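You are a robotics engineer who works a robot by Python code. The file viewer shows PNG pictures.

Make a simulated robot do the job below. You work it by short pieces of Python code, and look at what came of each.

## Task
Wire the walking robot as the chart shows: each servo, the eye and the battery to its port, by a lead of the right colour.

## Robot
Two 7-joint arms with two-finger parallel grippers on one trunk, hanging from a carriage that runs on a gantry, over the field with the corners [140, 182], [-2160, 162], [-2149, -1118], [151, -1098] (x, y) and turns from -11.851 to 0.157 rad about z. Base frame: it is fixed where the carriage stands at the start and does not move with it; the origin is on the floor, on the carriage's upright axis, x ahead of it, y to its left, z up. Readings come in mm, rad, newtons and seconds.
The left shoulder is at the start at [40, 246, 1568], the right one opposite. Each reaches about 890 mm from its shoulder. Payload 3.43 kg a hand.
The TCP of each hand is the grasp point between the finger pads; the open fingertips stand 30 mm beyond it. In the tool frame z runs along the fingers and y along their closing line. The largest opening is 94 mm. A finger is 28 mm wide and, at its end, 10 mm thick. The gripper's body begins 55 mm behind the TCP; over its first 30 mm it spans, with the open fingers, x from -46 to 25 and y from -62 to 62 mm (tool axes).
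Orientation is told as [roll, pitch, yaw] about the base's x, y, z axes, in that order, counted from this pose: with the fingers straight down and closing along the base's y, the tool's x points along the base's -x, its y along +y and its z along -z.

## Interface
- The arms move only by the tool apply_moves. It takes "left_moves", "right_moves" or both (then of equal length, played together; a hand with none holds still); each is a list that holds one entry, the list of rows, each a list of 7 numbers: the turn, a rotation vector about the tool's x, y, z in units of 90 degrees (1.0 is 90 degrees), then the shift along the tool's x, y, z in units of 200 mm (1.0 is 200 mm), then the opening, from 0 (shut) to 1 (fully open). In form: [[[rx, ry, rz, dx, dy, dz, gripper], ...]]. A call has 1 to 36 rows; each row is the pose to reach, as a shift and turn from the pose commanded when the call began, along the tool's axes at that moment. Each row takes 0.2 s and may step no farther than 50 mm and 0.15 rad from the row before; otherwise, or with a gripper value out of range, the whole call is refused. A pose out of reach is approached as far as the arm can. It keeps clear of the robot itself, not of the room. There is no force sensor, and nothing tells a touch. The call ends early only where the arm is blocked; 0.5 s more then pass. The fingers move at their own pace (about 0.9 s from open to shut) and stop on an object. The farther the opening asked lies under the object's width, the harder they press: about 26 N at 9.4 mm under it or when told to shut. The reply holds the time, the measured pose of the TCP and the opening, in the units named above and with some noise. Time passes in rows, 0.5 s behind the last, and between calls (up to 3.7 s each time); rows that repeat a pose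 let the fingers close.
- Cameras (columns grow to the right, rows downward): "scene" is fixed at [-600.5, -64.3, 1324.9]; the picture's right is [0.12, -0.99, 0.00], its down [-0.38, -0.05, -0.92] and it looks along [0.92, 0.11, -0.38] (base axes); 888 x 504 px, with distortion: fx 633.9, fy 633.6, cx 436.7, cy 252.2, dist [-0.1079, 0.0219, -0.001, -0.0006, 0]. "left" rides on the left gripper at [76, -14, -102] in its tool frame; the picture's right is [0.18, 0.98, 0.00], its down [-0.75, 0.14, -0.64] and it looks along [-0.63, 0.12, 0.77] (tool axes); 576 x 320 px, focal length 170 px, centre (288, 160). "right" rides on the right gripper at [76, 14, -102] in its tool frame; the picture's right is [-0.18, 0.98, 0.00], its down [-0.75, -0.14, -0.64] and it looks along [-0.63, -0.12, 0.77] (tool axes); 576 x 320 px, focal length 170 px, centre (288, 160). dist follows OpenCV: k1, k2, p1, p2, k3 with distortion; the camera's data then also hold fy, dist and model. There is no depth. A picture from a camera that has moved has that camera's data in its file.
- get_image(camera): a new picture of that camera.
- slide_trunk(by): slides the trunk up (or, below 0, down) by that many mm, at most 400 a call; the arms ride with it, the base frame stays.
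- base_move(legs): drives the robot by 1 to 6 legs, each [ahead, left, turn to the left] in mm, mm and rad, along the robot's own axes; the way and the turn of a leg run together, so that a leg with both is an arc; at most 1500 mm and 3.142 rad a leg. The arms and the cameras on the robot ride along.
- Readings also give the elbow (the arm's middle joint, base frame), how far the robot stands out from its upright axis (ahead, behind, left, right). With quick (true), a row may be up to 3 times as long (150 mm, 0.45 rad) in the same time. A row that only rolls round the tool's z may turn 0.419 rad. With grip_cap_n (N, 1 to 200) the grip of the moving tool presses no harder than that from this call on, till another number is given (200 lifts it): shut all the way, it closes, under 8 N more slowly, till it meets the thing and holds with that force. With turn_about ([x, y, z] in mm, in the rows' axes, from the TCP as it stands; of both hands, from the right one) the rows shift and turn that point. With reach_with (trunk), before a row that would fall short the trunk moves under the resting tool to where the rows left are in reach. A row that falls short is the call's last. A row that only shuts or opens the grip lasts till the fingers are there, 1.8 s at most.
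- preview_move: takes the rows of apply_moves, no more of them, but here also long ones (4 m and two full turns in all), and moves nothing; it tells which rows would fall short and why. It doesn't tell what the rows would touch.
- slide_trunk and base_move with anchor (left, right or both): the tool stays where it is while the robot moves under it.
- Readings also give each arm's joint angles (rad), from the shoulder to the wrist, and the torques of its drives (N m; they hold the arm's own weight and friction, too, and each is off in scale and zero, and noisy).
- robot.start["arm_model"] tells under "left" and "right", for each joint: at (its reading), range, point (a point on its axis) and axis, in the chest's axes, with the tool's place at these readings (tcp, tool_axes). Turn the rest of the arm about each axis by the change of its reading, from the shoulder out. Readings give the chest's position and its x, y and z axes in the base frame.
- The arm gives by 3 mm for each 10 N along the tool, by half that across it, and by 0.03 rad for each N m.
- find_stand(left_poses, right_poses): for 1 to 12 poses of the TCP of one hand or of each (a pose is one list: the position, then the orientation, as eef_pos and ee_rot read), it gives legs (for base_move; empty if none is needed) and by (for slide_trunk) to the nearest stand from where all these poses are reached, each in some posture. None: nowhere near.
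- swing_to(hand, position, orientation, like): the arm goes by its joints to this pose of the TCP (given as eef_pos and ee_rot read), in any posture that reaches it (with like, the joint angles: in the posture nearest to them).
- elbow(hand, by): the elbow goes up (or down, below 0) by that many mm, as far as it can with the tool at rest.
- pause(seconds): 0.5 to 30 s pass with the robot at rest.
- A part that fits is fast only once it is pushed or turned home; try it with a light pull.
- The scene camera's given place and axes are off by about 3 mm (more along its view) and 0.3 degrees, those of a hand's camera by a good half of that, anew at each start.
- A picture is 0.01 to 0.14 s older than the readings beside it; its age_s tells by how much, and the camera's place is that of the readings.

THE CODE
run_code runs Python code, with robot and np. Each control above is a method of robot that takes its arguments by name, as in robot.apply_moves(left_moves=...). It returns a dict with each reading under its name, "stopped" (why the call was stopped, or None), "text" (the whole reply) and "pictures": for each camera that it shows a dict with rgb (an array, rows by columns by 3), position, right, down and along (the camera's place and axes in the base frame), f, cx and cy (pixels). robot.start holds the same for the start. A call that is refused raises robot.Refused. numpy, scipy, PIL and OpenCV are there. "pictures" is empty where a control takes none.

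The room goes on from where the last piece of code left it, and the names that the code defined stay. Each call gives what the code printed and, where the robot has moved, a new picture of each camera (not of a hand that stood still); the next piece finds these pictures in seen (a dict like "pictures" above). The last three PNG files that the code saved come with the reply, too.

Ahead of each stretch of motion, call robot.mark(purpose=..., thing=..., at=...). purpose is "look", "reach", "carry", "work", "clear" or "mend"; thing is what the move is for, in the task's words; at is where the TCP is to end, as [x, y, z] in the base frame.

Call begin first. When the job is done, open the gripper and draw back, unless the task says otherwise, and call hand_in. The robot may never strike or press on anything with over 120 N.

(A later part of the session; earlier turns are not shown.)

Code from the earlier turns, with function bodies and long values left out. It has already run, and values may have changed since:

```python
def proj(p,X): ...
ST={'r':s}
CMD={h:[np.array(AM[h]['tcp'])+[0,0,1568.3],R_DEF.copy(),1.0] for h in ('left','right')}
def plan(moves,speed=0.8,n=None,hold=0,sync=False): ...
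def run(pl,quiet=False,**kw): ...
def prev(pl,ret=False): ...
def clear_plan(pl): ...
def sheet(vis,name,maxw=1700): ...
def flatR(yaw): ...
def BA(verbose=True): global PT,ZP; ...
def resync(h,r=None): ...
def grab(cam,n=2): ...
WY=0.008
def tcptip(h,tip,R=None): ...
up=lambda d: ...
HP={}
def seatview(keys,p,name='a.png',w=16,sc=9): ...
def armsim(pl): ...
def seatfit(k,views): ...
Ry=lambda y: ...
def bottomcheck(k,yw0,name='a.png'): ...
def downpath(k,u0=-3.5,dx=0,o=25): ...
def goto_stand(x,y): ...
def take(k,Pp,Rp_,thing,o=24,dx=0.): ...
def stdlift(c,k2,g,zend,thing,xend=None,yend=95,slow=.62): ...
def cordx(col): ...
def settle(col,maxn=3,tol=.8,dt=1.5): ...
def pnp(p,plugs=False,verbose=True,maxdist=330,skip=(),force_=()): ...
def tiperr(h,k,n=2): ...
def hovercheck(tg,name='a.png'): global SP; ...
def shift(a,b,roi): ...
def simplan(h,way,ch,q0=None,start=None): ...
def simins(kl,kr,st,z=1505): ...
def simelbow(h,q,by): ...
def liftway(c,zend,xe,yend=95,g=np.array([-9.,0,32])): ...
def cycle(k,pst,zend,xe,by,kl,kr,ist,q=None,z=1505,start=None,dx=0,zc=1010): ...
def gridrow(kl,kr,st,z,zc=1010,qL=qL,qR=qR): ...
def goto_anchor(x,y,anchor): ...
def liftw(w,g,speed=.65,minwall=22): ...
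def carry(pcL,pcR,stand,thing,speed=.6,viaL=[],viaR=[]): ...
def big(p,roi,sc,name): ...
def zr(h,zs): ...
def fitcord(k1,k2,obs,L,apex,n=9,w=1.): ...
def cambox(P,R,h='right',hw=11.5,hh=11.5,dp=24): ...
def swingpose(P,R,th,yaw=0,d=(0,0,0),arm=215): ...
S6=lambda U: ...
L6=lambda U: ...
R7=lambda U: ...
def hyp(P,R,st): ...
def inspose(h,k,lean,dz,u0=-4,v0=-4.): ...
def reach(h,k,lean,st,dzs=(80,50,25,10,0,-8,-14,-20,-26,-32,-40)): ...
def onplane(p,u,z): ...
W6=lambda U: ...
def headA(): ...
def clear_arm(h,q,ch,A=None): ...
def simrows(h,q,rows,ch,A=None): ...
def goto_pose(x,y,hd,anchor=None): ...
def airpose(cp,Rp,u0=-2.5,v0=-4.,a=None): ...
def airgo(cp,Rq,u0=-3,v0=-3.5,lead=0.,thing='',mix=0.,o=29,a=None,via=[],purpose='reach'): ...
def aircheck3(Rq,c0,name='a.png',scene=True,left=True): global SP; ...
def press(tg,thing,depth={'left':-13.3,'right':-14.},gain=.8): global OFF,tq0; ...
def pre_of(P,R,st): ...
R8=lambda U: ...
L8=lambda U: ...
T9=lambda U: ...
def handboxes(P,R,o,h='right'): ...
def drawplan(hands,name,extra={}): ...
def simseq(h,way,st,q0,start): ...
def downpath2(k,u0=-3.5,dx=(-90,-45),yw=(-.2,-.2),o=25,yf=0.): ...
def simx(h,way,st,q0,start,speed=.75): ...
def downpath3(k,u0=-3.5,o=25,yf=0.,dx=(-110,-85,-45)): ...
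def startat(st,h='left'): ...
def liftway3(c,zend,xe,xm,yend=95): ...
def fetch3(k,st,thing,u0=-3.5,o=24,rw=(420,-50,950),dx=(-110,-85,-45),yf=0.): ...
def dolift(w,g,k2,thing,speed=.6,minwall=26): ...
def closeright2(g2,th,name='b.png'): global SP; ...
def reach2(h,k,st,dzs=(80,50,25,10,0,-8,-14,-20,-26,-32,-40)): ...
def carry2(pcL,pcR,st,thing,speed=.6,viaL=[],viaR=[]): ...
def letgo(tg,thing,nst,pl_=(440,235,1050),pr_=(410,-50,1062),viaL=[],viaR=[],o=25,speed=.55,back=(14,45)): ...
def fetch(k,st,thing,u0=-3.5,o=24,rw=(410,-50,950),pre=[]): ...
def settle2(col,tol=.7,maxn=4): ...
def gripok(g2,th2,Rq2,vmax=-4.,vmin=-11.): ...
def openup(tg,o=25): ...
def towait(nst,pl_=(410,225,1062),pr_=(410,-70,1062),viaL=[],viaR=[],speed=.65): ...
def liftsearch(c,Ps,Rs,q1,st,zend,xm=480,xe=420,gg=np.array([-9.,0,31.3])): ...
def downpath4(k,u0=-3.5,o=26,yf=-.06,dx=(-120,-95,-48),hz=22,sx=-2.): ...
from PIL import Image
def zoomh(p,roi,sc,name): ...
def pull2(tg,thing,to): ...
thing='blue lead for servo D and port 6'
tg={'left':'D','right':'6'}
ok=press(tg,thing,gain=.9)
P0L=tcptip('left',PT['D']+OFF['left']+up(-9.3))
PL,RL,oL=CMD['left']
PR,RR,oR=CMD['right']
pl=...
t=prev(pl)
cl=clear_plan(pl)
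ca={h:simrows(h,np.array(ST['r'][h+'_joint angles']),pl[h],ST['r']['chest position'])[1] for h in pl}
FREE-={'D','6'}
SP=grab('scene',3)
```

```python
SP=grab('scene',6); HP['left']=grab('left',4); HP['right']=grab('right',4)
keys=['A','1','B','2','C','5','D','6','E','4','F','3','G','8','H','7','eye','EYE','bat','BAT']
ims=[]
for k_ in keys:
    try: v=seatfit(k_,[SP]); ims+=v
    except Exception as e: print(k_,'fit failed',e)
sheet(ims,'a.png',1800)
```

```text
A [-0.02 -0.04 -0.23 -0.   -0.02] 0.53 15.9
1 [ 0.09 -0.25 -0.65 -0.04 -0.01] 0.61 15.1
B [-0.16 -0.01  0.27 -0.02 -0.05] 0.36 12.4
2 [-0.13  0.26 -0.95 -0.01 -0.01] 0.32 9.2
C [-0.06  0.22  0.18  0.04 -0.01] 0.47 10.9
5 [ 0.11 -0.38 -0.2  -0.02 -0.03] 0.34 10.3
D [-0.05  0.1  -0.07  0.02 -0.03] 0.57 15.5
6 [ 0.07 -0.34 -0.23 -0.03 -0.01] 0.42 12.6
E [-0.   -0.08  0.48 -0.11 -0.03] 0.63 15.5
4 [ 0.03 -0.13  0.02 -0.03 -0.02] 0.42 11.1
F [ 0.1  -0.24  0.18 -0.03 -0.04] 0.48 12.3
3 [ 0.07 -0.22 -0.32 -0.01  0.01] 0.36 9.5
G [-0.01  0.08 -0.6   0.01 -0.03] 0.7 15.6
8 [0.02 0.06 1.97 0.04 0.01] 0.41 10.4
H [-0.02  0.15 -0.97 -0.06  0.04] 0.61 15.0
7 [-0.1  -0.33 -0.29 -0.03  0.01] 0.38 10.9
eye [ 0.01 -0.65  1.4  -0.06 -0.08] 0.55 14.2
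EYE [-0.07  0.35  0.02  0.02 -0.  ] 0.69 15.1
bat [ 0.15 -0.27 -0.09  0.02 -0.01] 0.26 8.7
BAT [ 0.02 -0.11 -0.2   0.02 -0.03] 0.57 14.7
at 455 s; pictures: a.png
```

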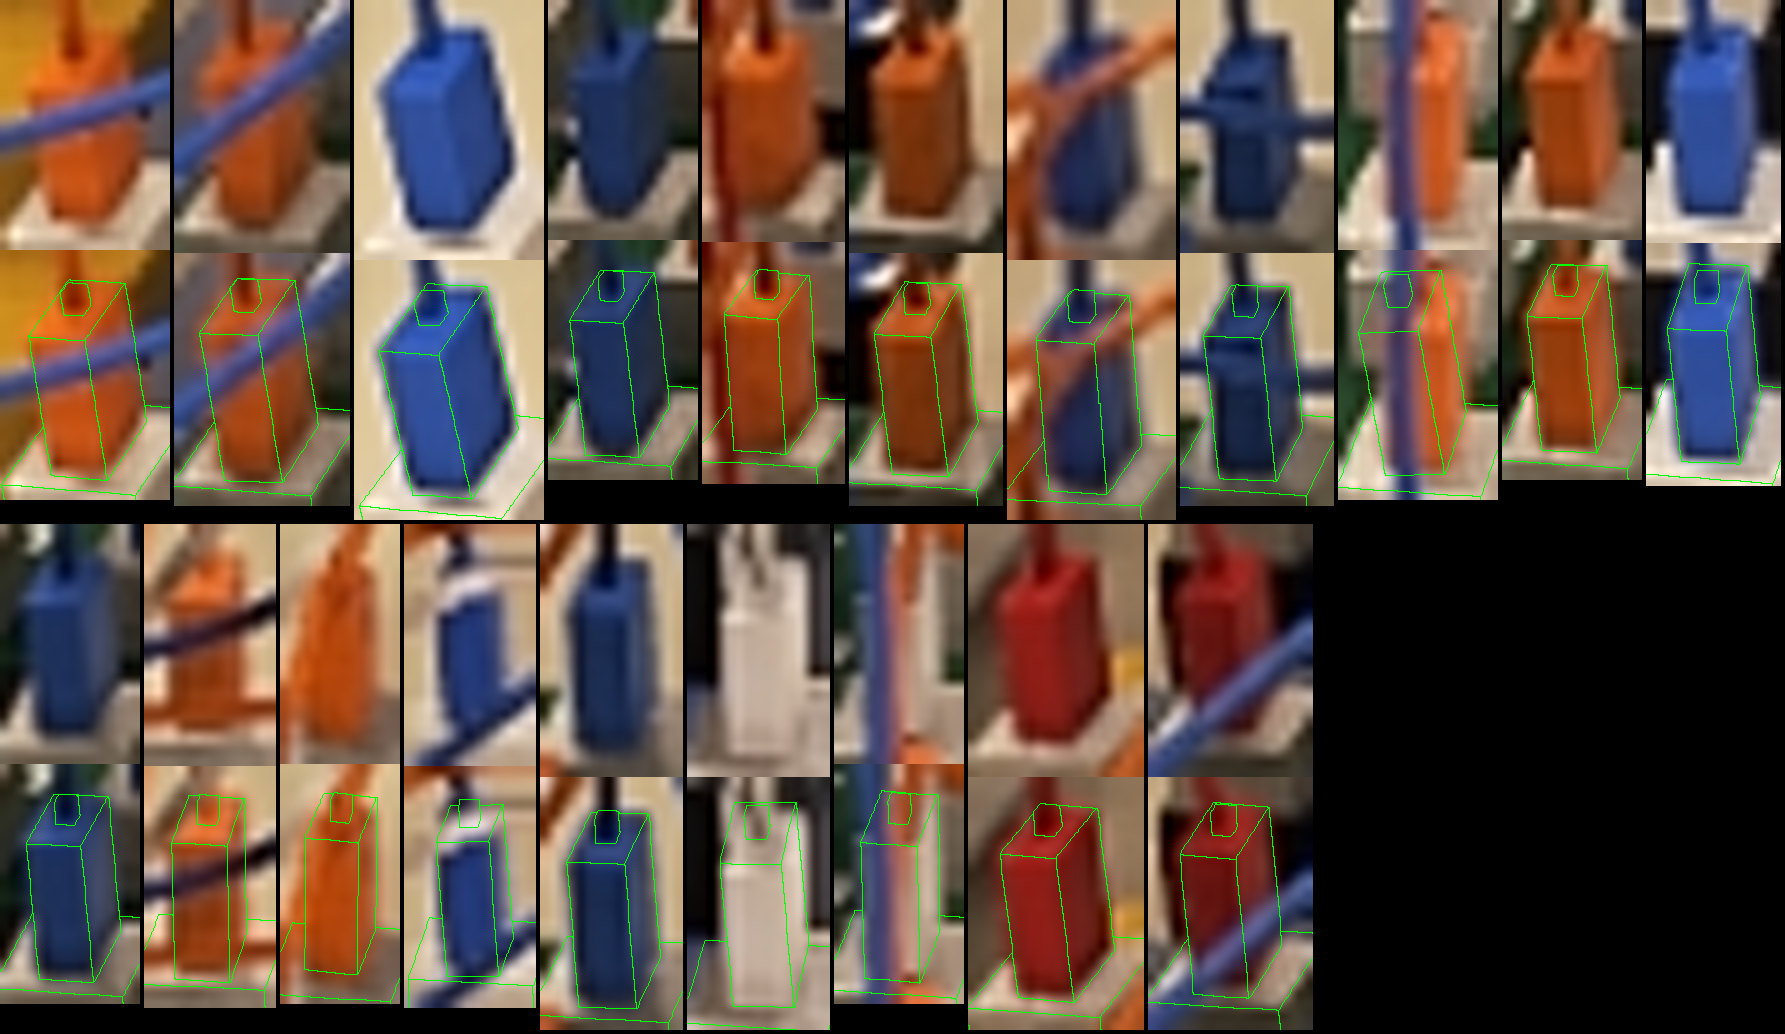

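```python
seatview(['8','eye','7','4','EYE','E','H','G'],SP,'a.png',w=18,sc=12)
seatview(['8','EYE','E','G','H','4'],HP['right'],'b.png',w=20,sc=6)
zoomh(HP['right'],(80,0,480,140),4,'s.png')
```

```text
at 455 s; pictures: a.png, b.png, s.png
```

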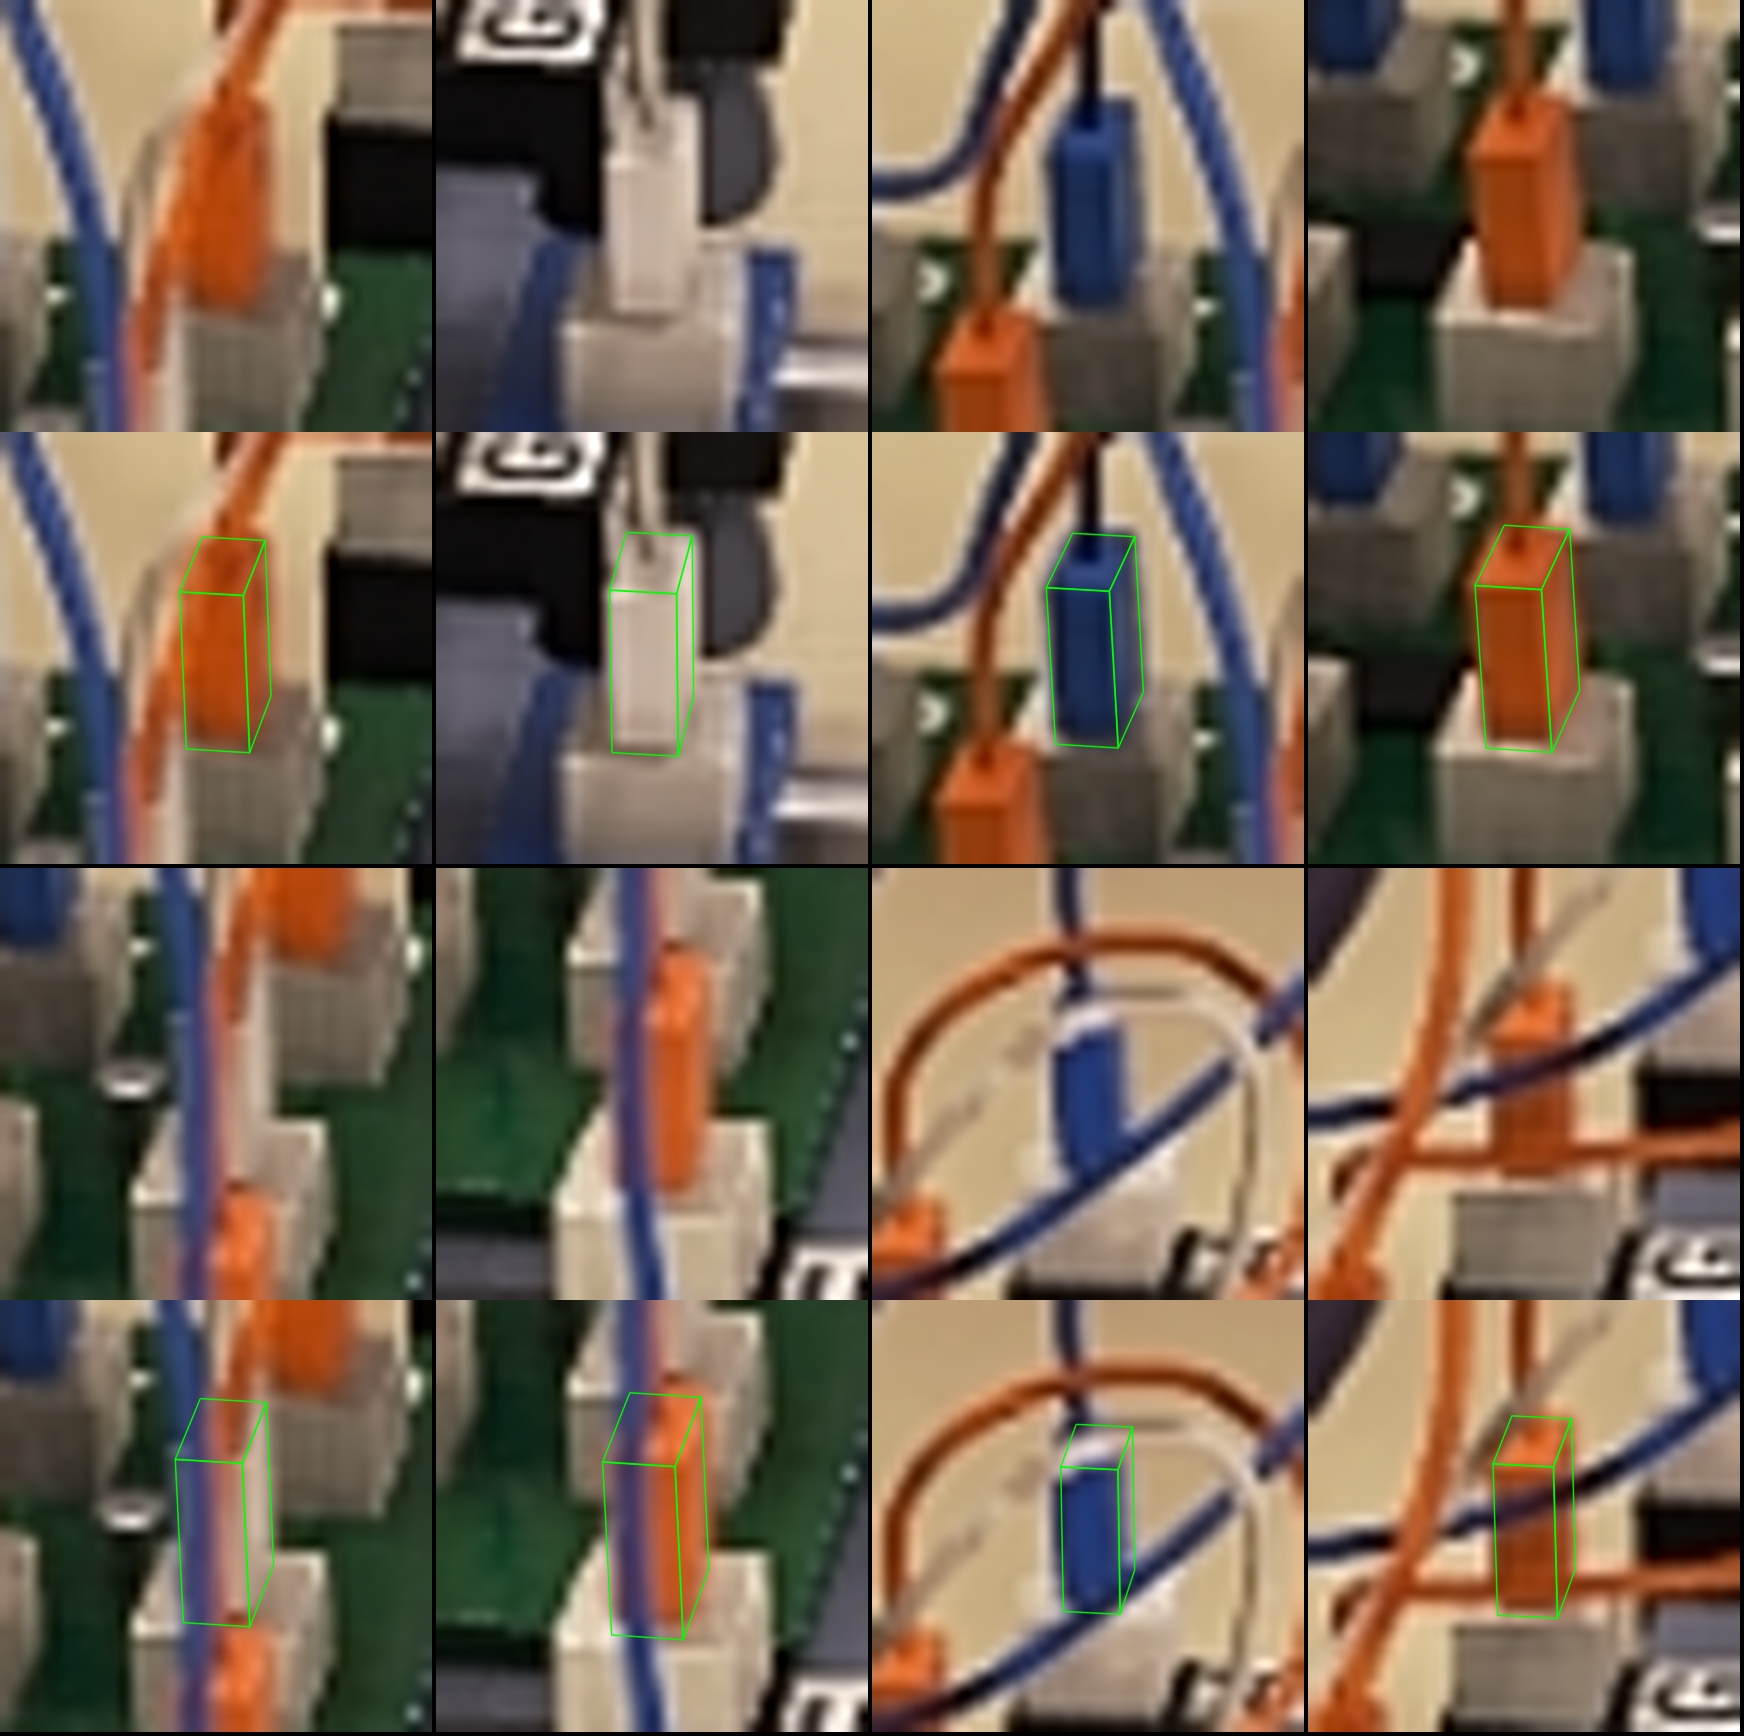

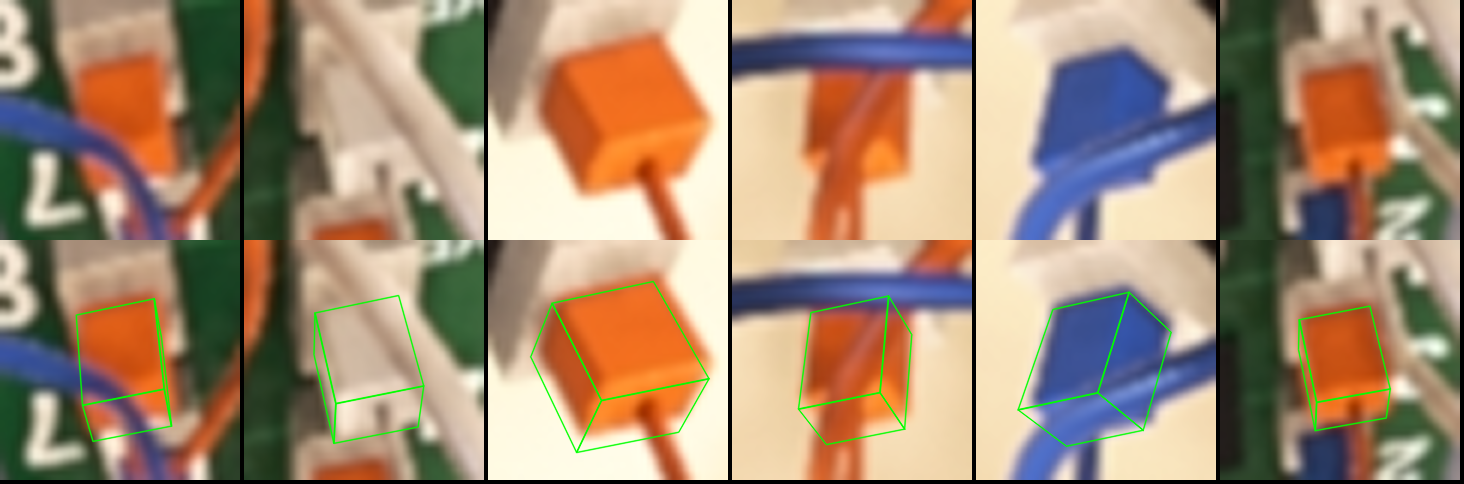

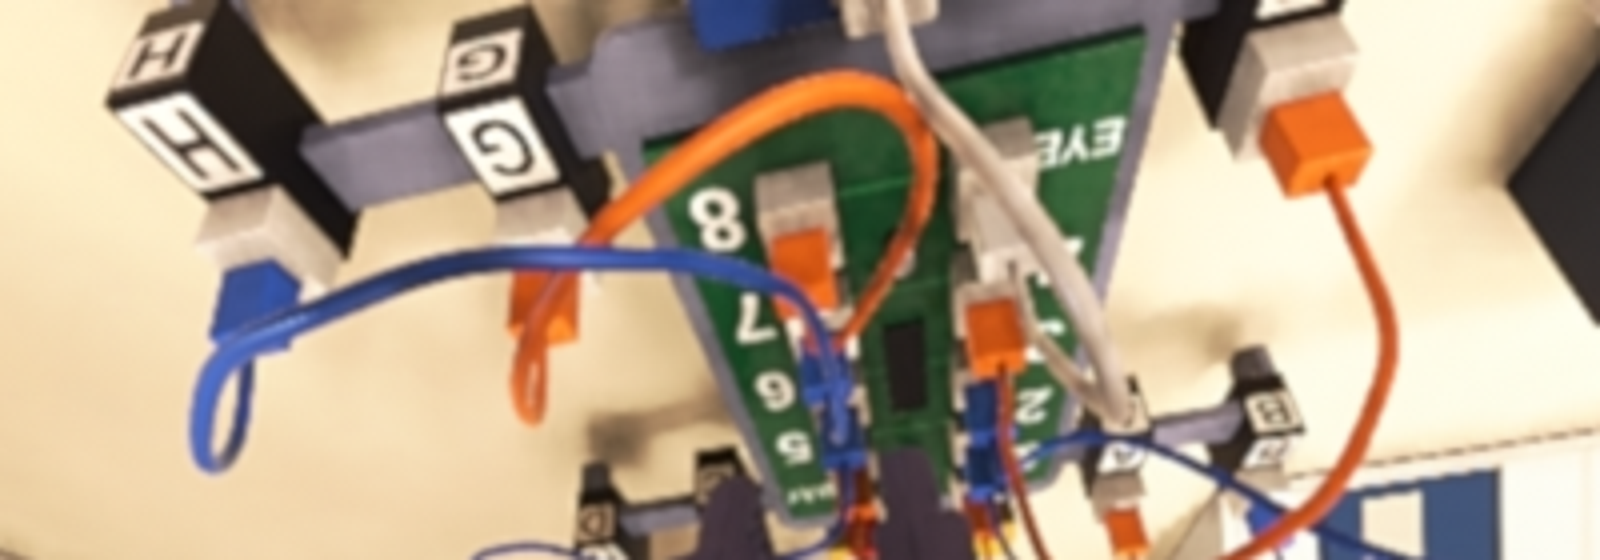

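```python
resync('left'); resync('right'); PL,RL,oL=CMD['left']; PR,RR,oR=CMD['right']
pl=plan({'left':[(PL+[0,-4,50],RL,35),(PL+[0,-25,115],RL,94)],'right':[(PR+[0,-14,28],RR,25),(PR+[0,-45,72],RR,28),(PR+[0,-115,115],RR,94)]},speed=.55)
t=prev(pl); cl=clear_plan(pl); ca={h:simrows(h,np.array(ST['r'][h+'_joint angles']),pl[h],ST['r']['chest position'])[1] for h in pl}; print(t,cl,ca,armsim(pl))
print([(np.round(P).tolist(),round(o*94)) for P,R,o in pl['right']])
assert 'every row' in t and 'short' not in t and cl['left']['chart']>20 and min(min(v.values()) for v in ca.values())>25
robot.mark(purpose='clear',thing=thing,at=pl['left'][-1][0].tolist()); r=run(pl)
SP=grab('scene',5); HP['right']=grab('right',4); HP['left']=grab('left',3)
big(SP,(10,120,500,480),3,'s.png'); zoomh(HP['right'],(130,0,450,170),5,'b.png')
v=[]
for k_ in ('eye','8','EYE','6','D'): v+=seatfit(k_,[SP]+([HP['right']] if k_ in('eye','8','EYE') else []))
sheet(v,'a.png')
```

```text
every row is in reach {'left': {'table': 167, 'wallx': 313, 'wally': 125, 'sill': 411, 'walker': 86, 'chart': 45}, 'right': {'table': 152, 'wallx': 433, 'wally': 466, 'sill': 372, 'walker': 60, 'chart': 311}} {'left': {'table': 276, 'wallx': 327, 'wally': 44, 'sill': 504, 'walker': 211, 'chart': 94}, 'right': {'table': 264, 'wallx': 361, 'wally': 517, 'sill': 336, 'walker': 172, 'chart': 415}} {'left': ([1.48, 1.17, -1.71, 1.68, -1.15, 0.44, 0.41], [-31.0, 469.0, 1432.0], 191), 'right': ([0.91, 0.43, -1.27, 2.21, -1.38, -0.57, 1.63], [196.0, -412.0, 1263.0], 171)}
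[([132.0, 92.0, 1005.0], 25), ([132.0, 83.0, 1022.0], 25), ([132.0, 71.0, 1042.0], 26), ([132.0, 58.0, 1062.0], 27), ([132.0, 42.0, 1078.0], 36), ([132.0, 24.0, 1092.0], 55), ([132.0, 4.0, 1104.0], 73), ([132.0, -14.0, 1112.0], 89), ([132.0, -20.0, 1114.0], 94)]
left [ 252.6  290.2 1128.8] err [ 0.7   0.57 -1.71] rot err [ 1.  0. -1.] open 94.2 q [1.492, 1.159, -1.733, 1.667, -1.133, 0.443, 0.408] el [-27.6, 468.6, 1435.7]
right [ 129.9  -20.1 1115.3] err [-1.89  0.36  1.08] rot err [ 1. -1. -3.] open 94.0 q [1.068, 0.454, -1.447, 2.225, -1.229, -0.536, 1.667] el [217.9, -417.7, 1306.0]
t 457.5 chest [-152.3, -98.7, 1454.0] stopped None
eye [-0.1  -0.71 -0.16 -0.03 -0.01] 0.19 11.9
8 [-0.14  0.13  0.94  0.05  0.  ] 0.28 11.3
EYE [-0.44  0.25  0.22  0.02 -0.01] 0.37 13.1
6 [ 0.06 -0.34 -0.25 -0.03 -0.  ] 0.4 12.7
D [-0.09  0.16 -0.03  0.03 -0.03] 0.57 15.3
at 457 s; pictures: scene, right, left, s.png, b.png, a.png
```

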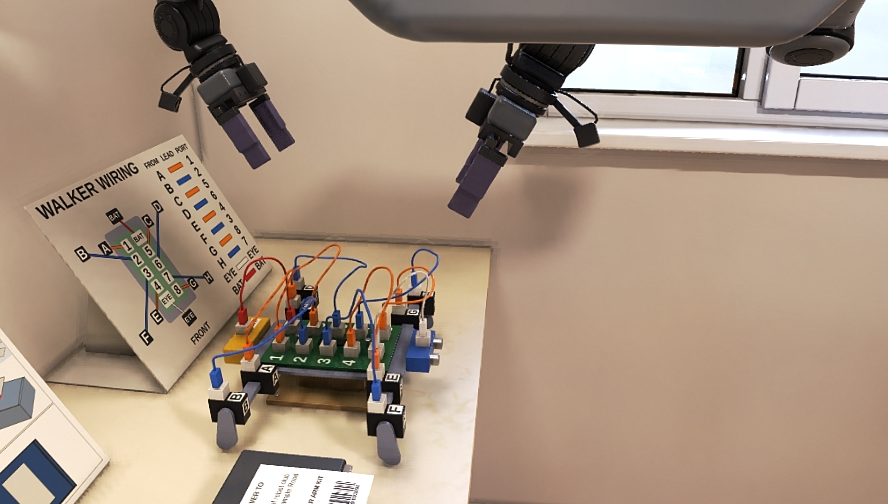

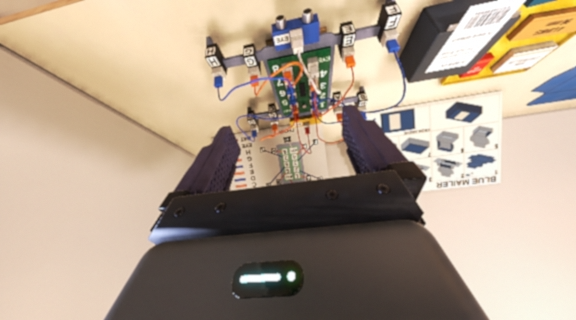

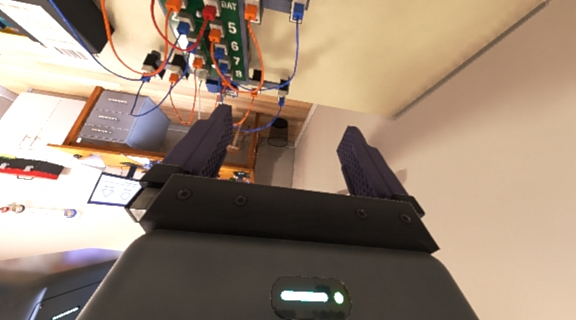

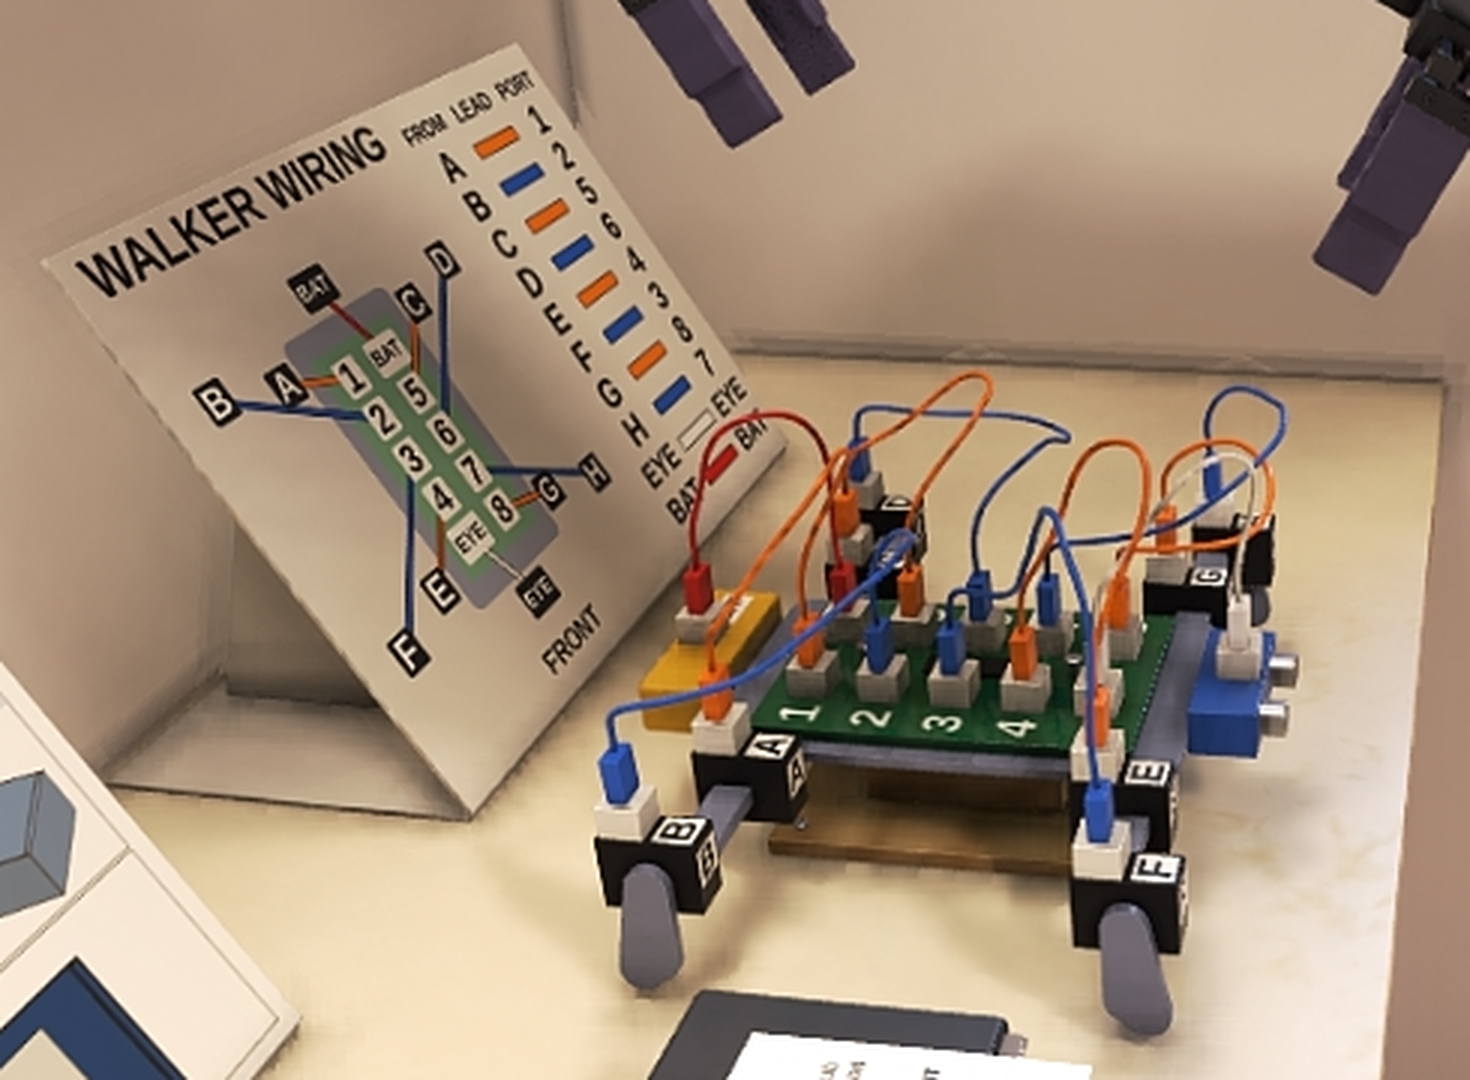

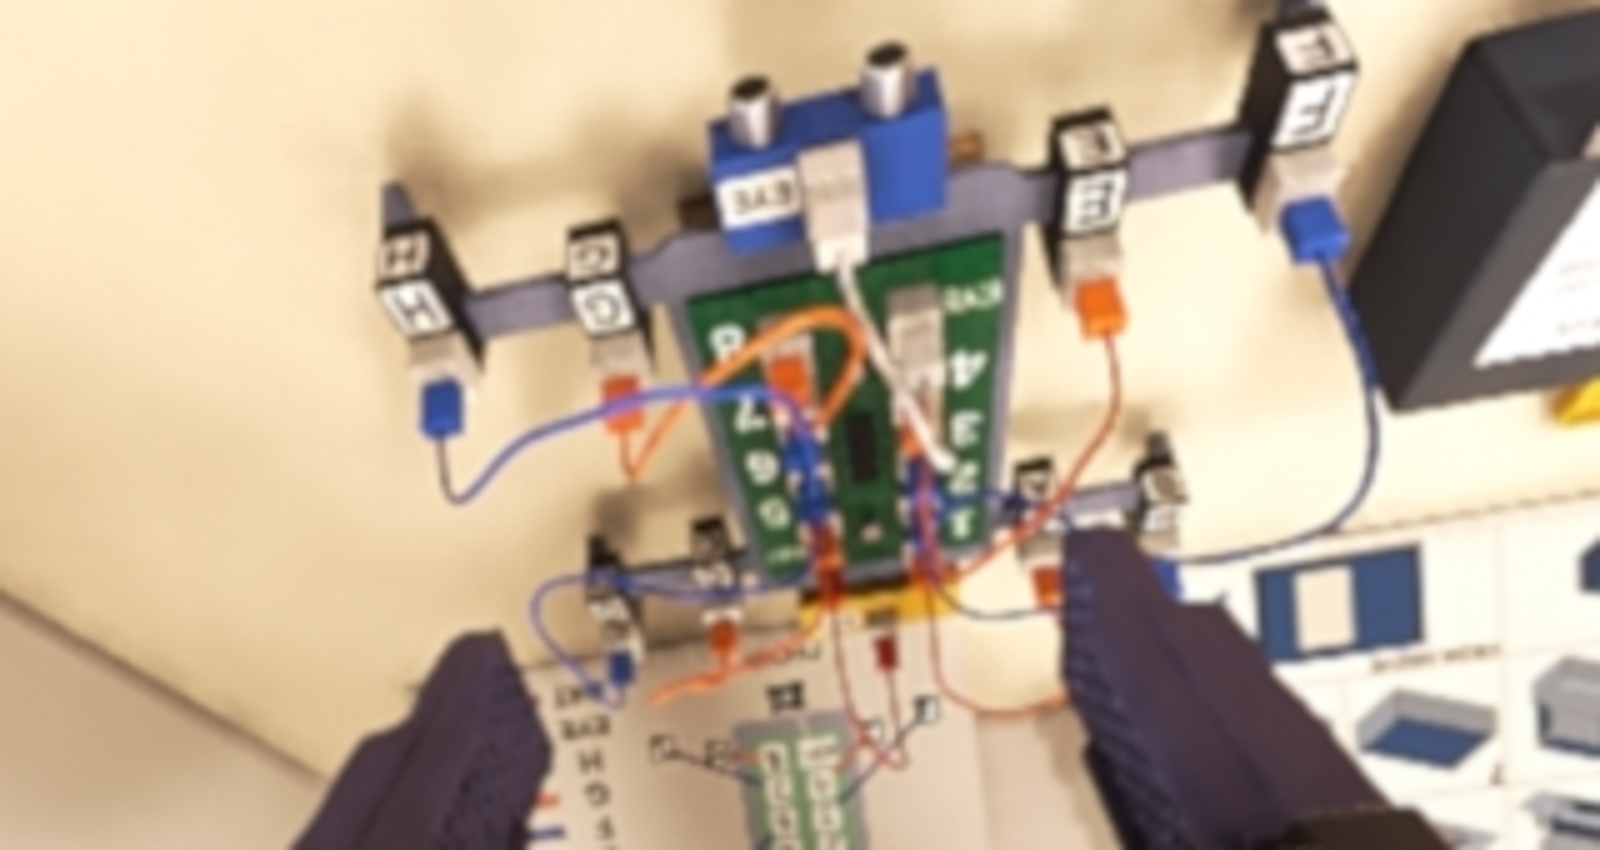

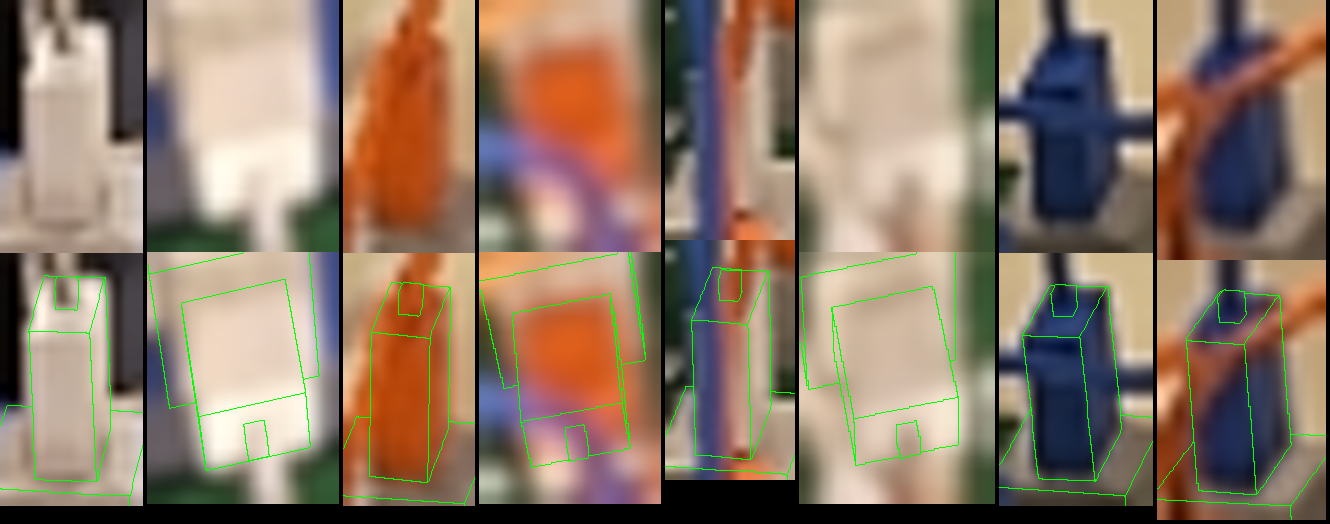

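```python
from scipy.ndimage import map_coordinates
SP=grab('scene',10); im=SP['rgb'].astype(float)
Rw_=flatR(WY); zs=np.arange(-6,8,.1)
prof={}
for k_ in ['1','2','3','4','5','6','7','8','A','B','F']:
    vals=[]
    for dy in (-1.5,0,1.):
        X=np.array([PT[k_]+Rw_@[-6.5,dy,0]+up(z) for z in zs]); U=proj(SP,X)
        vals.append(np.stack([map_coordinates(im[...,c],[U[:,1],U[:,0]],order=3) for c in range(3)],1))
    f=np.mean(vals,0); a=f[(zs>4)&(zs<7)].mean(0); b=f[(zs>-2.6)&(zs<-1.6)].mean(0); s=(f-b)@(a-b)/((a-b)@(a-b))
    i=np.where((s>.5)&(zs>-1.6))[0][0]; print(k_,'edge z',round(zs[i],2),a.round(),b.round(),'min luma',round(f[(zs>-2)&(zs<4)].mean(1).min()))
a0=robot.start['pictures']['scene']['rgb']
Image.fromarray(np.vstack([a0,np.clip(im,0,255).astype(np.uint8)])).resize((1332,1512),Image.LANCZOS).save('s.png')
big(SP,(300,295,400,360),16,'a.png')
```

```text
1 edge z -0.1 [157.  66.  19.] [114.  97.  80.] min luma 45
2 edge z -0.8 [29. 47. 87.] [115. 104.  93.] min luma 43
3 edge z 1.2 [29. 46. 83.] [108.  95.  81.] min luma 32
4 edge z 1.2 [151.  61.  13.] [128. 109.  90.] min luma 60
5 edge z 1.2 [115.  49.  13.] [76. 63. 48.] min luma 40
6 edge z 1.2 [23. 36. 66.] [71. 62. 53.] min luma 29
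7 edge z 0.6 [27. 43. 78.] [82. 73. 65.] min luma 42
8 edge z 1.3 [168.  67.  14.] [118. 101.  84.] min luma 76
A edge z -0.0 [198.  83.  23.] [194. 166. 140.] min luma 84
B edge z -0.9 [ 48.  76. 148.] [237. 219. 198.] min luma 61
F edge z 0.7 [ 49.  77. 149.] [225. 209. 190.] min luma 54
at 457 s; pictures: s.png, a.png
```

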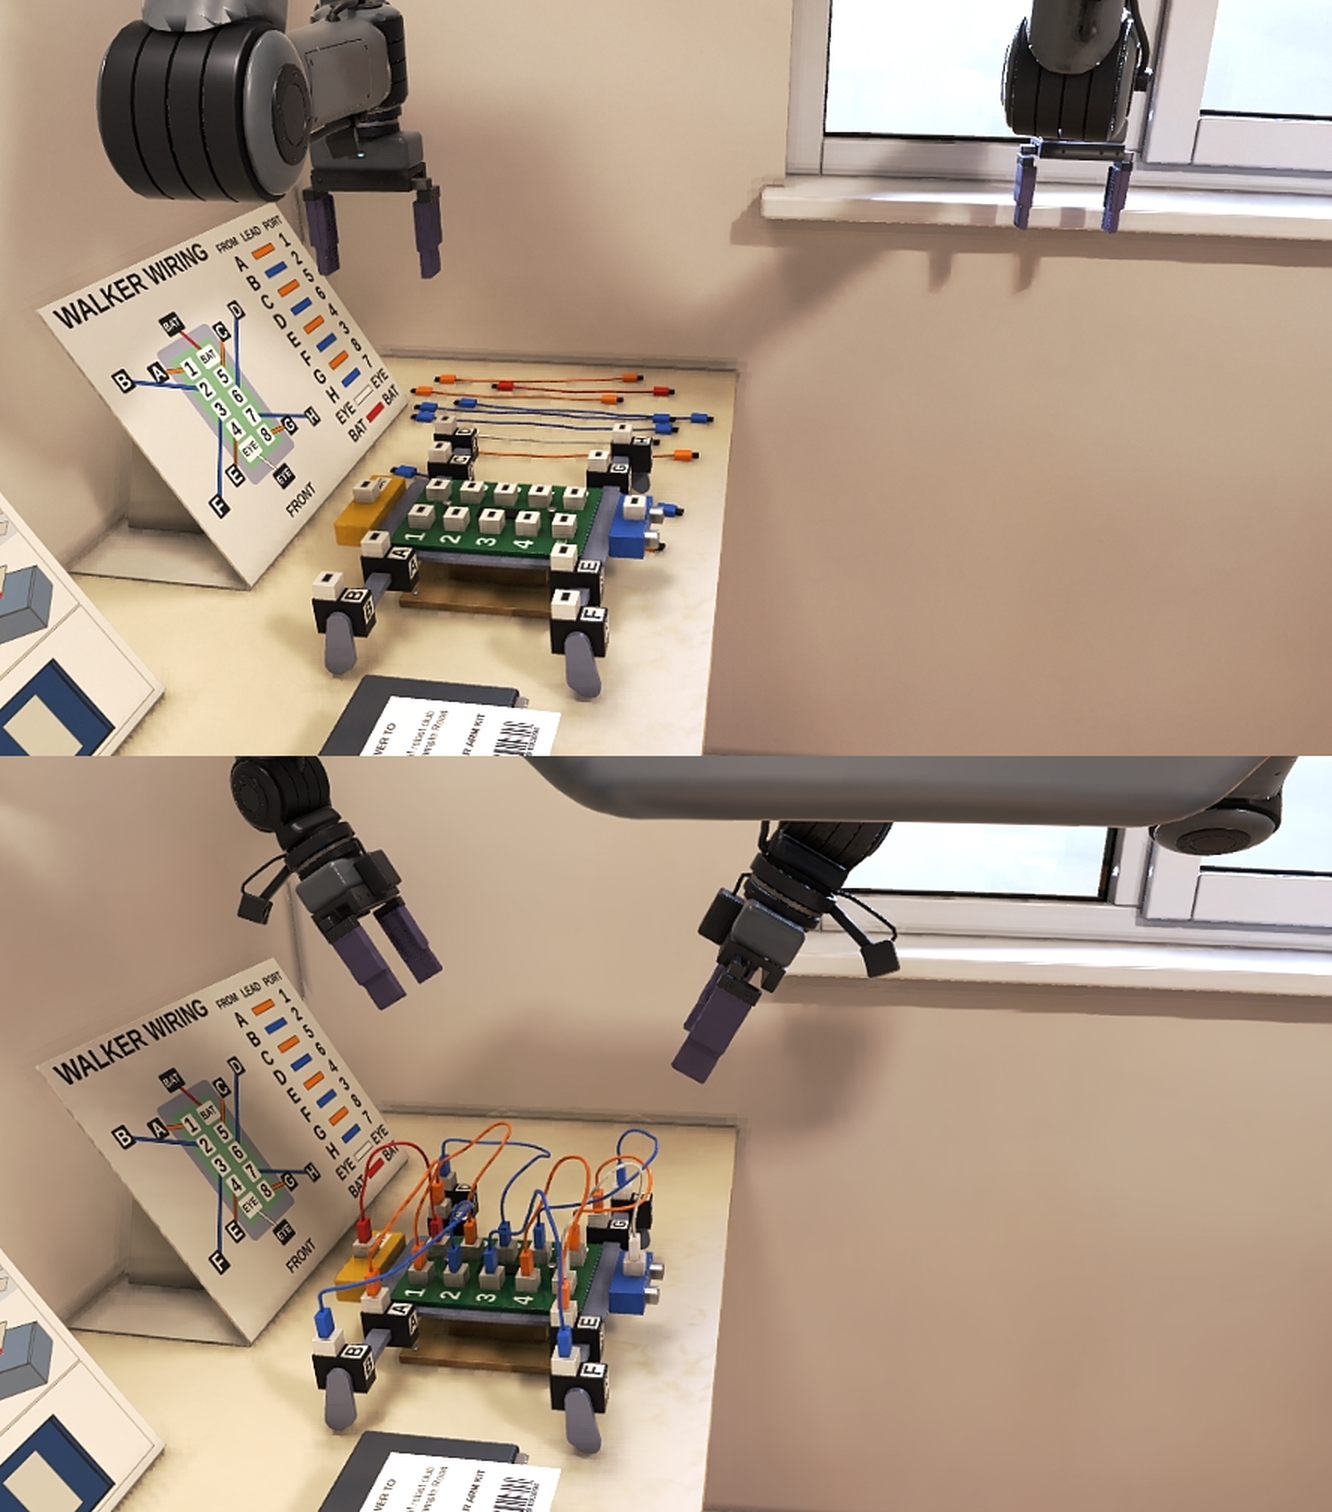

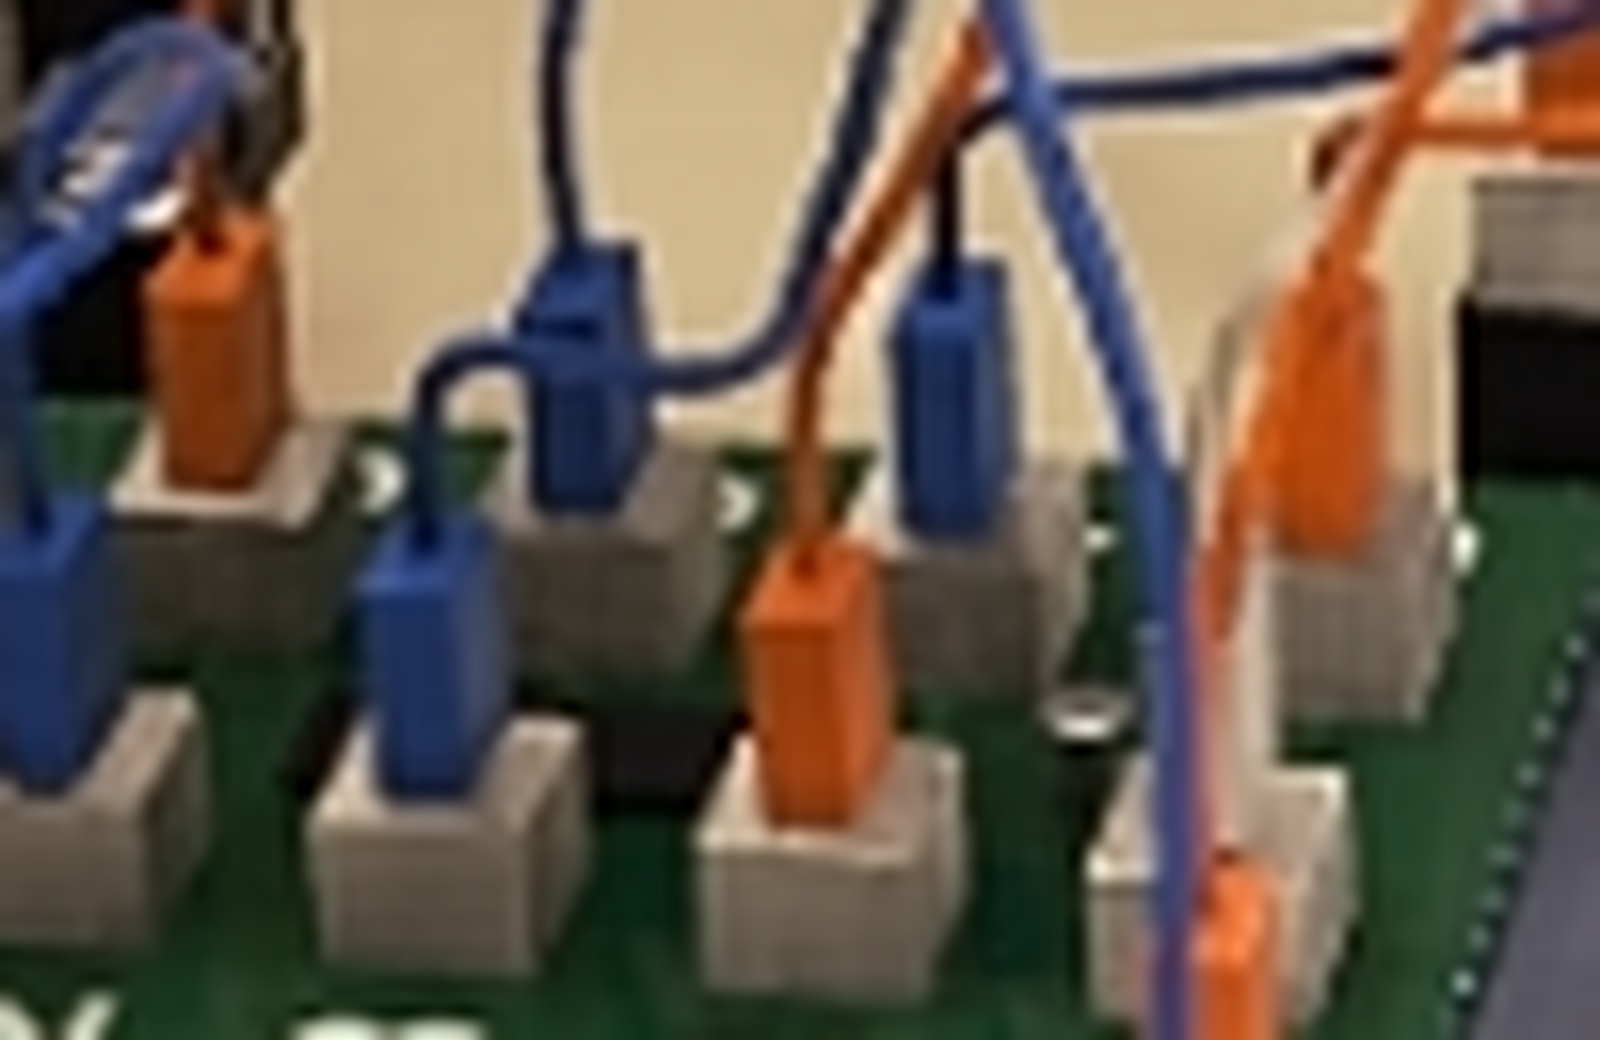

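Request:
hand_in()

```text
Handed in.
```

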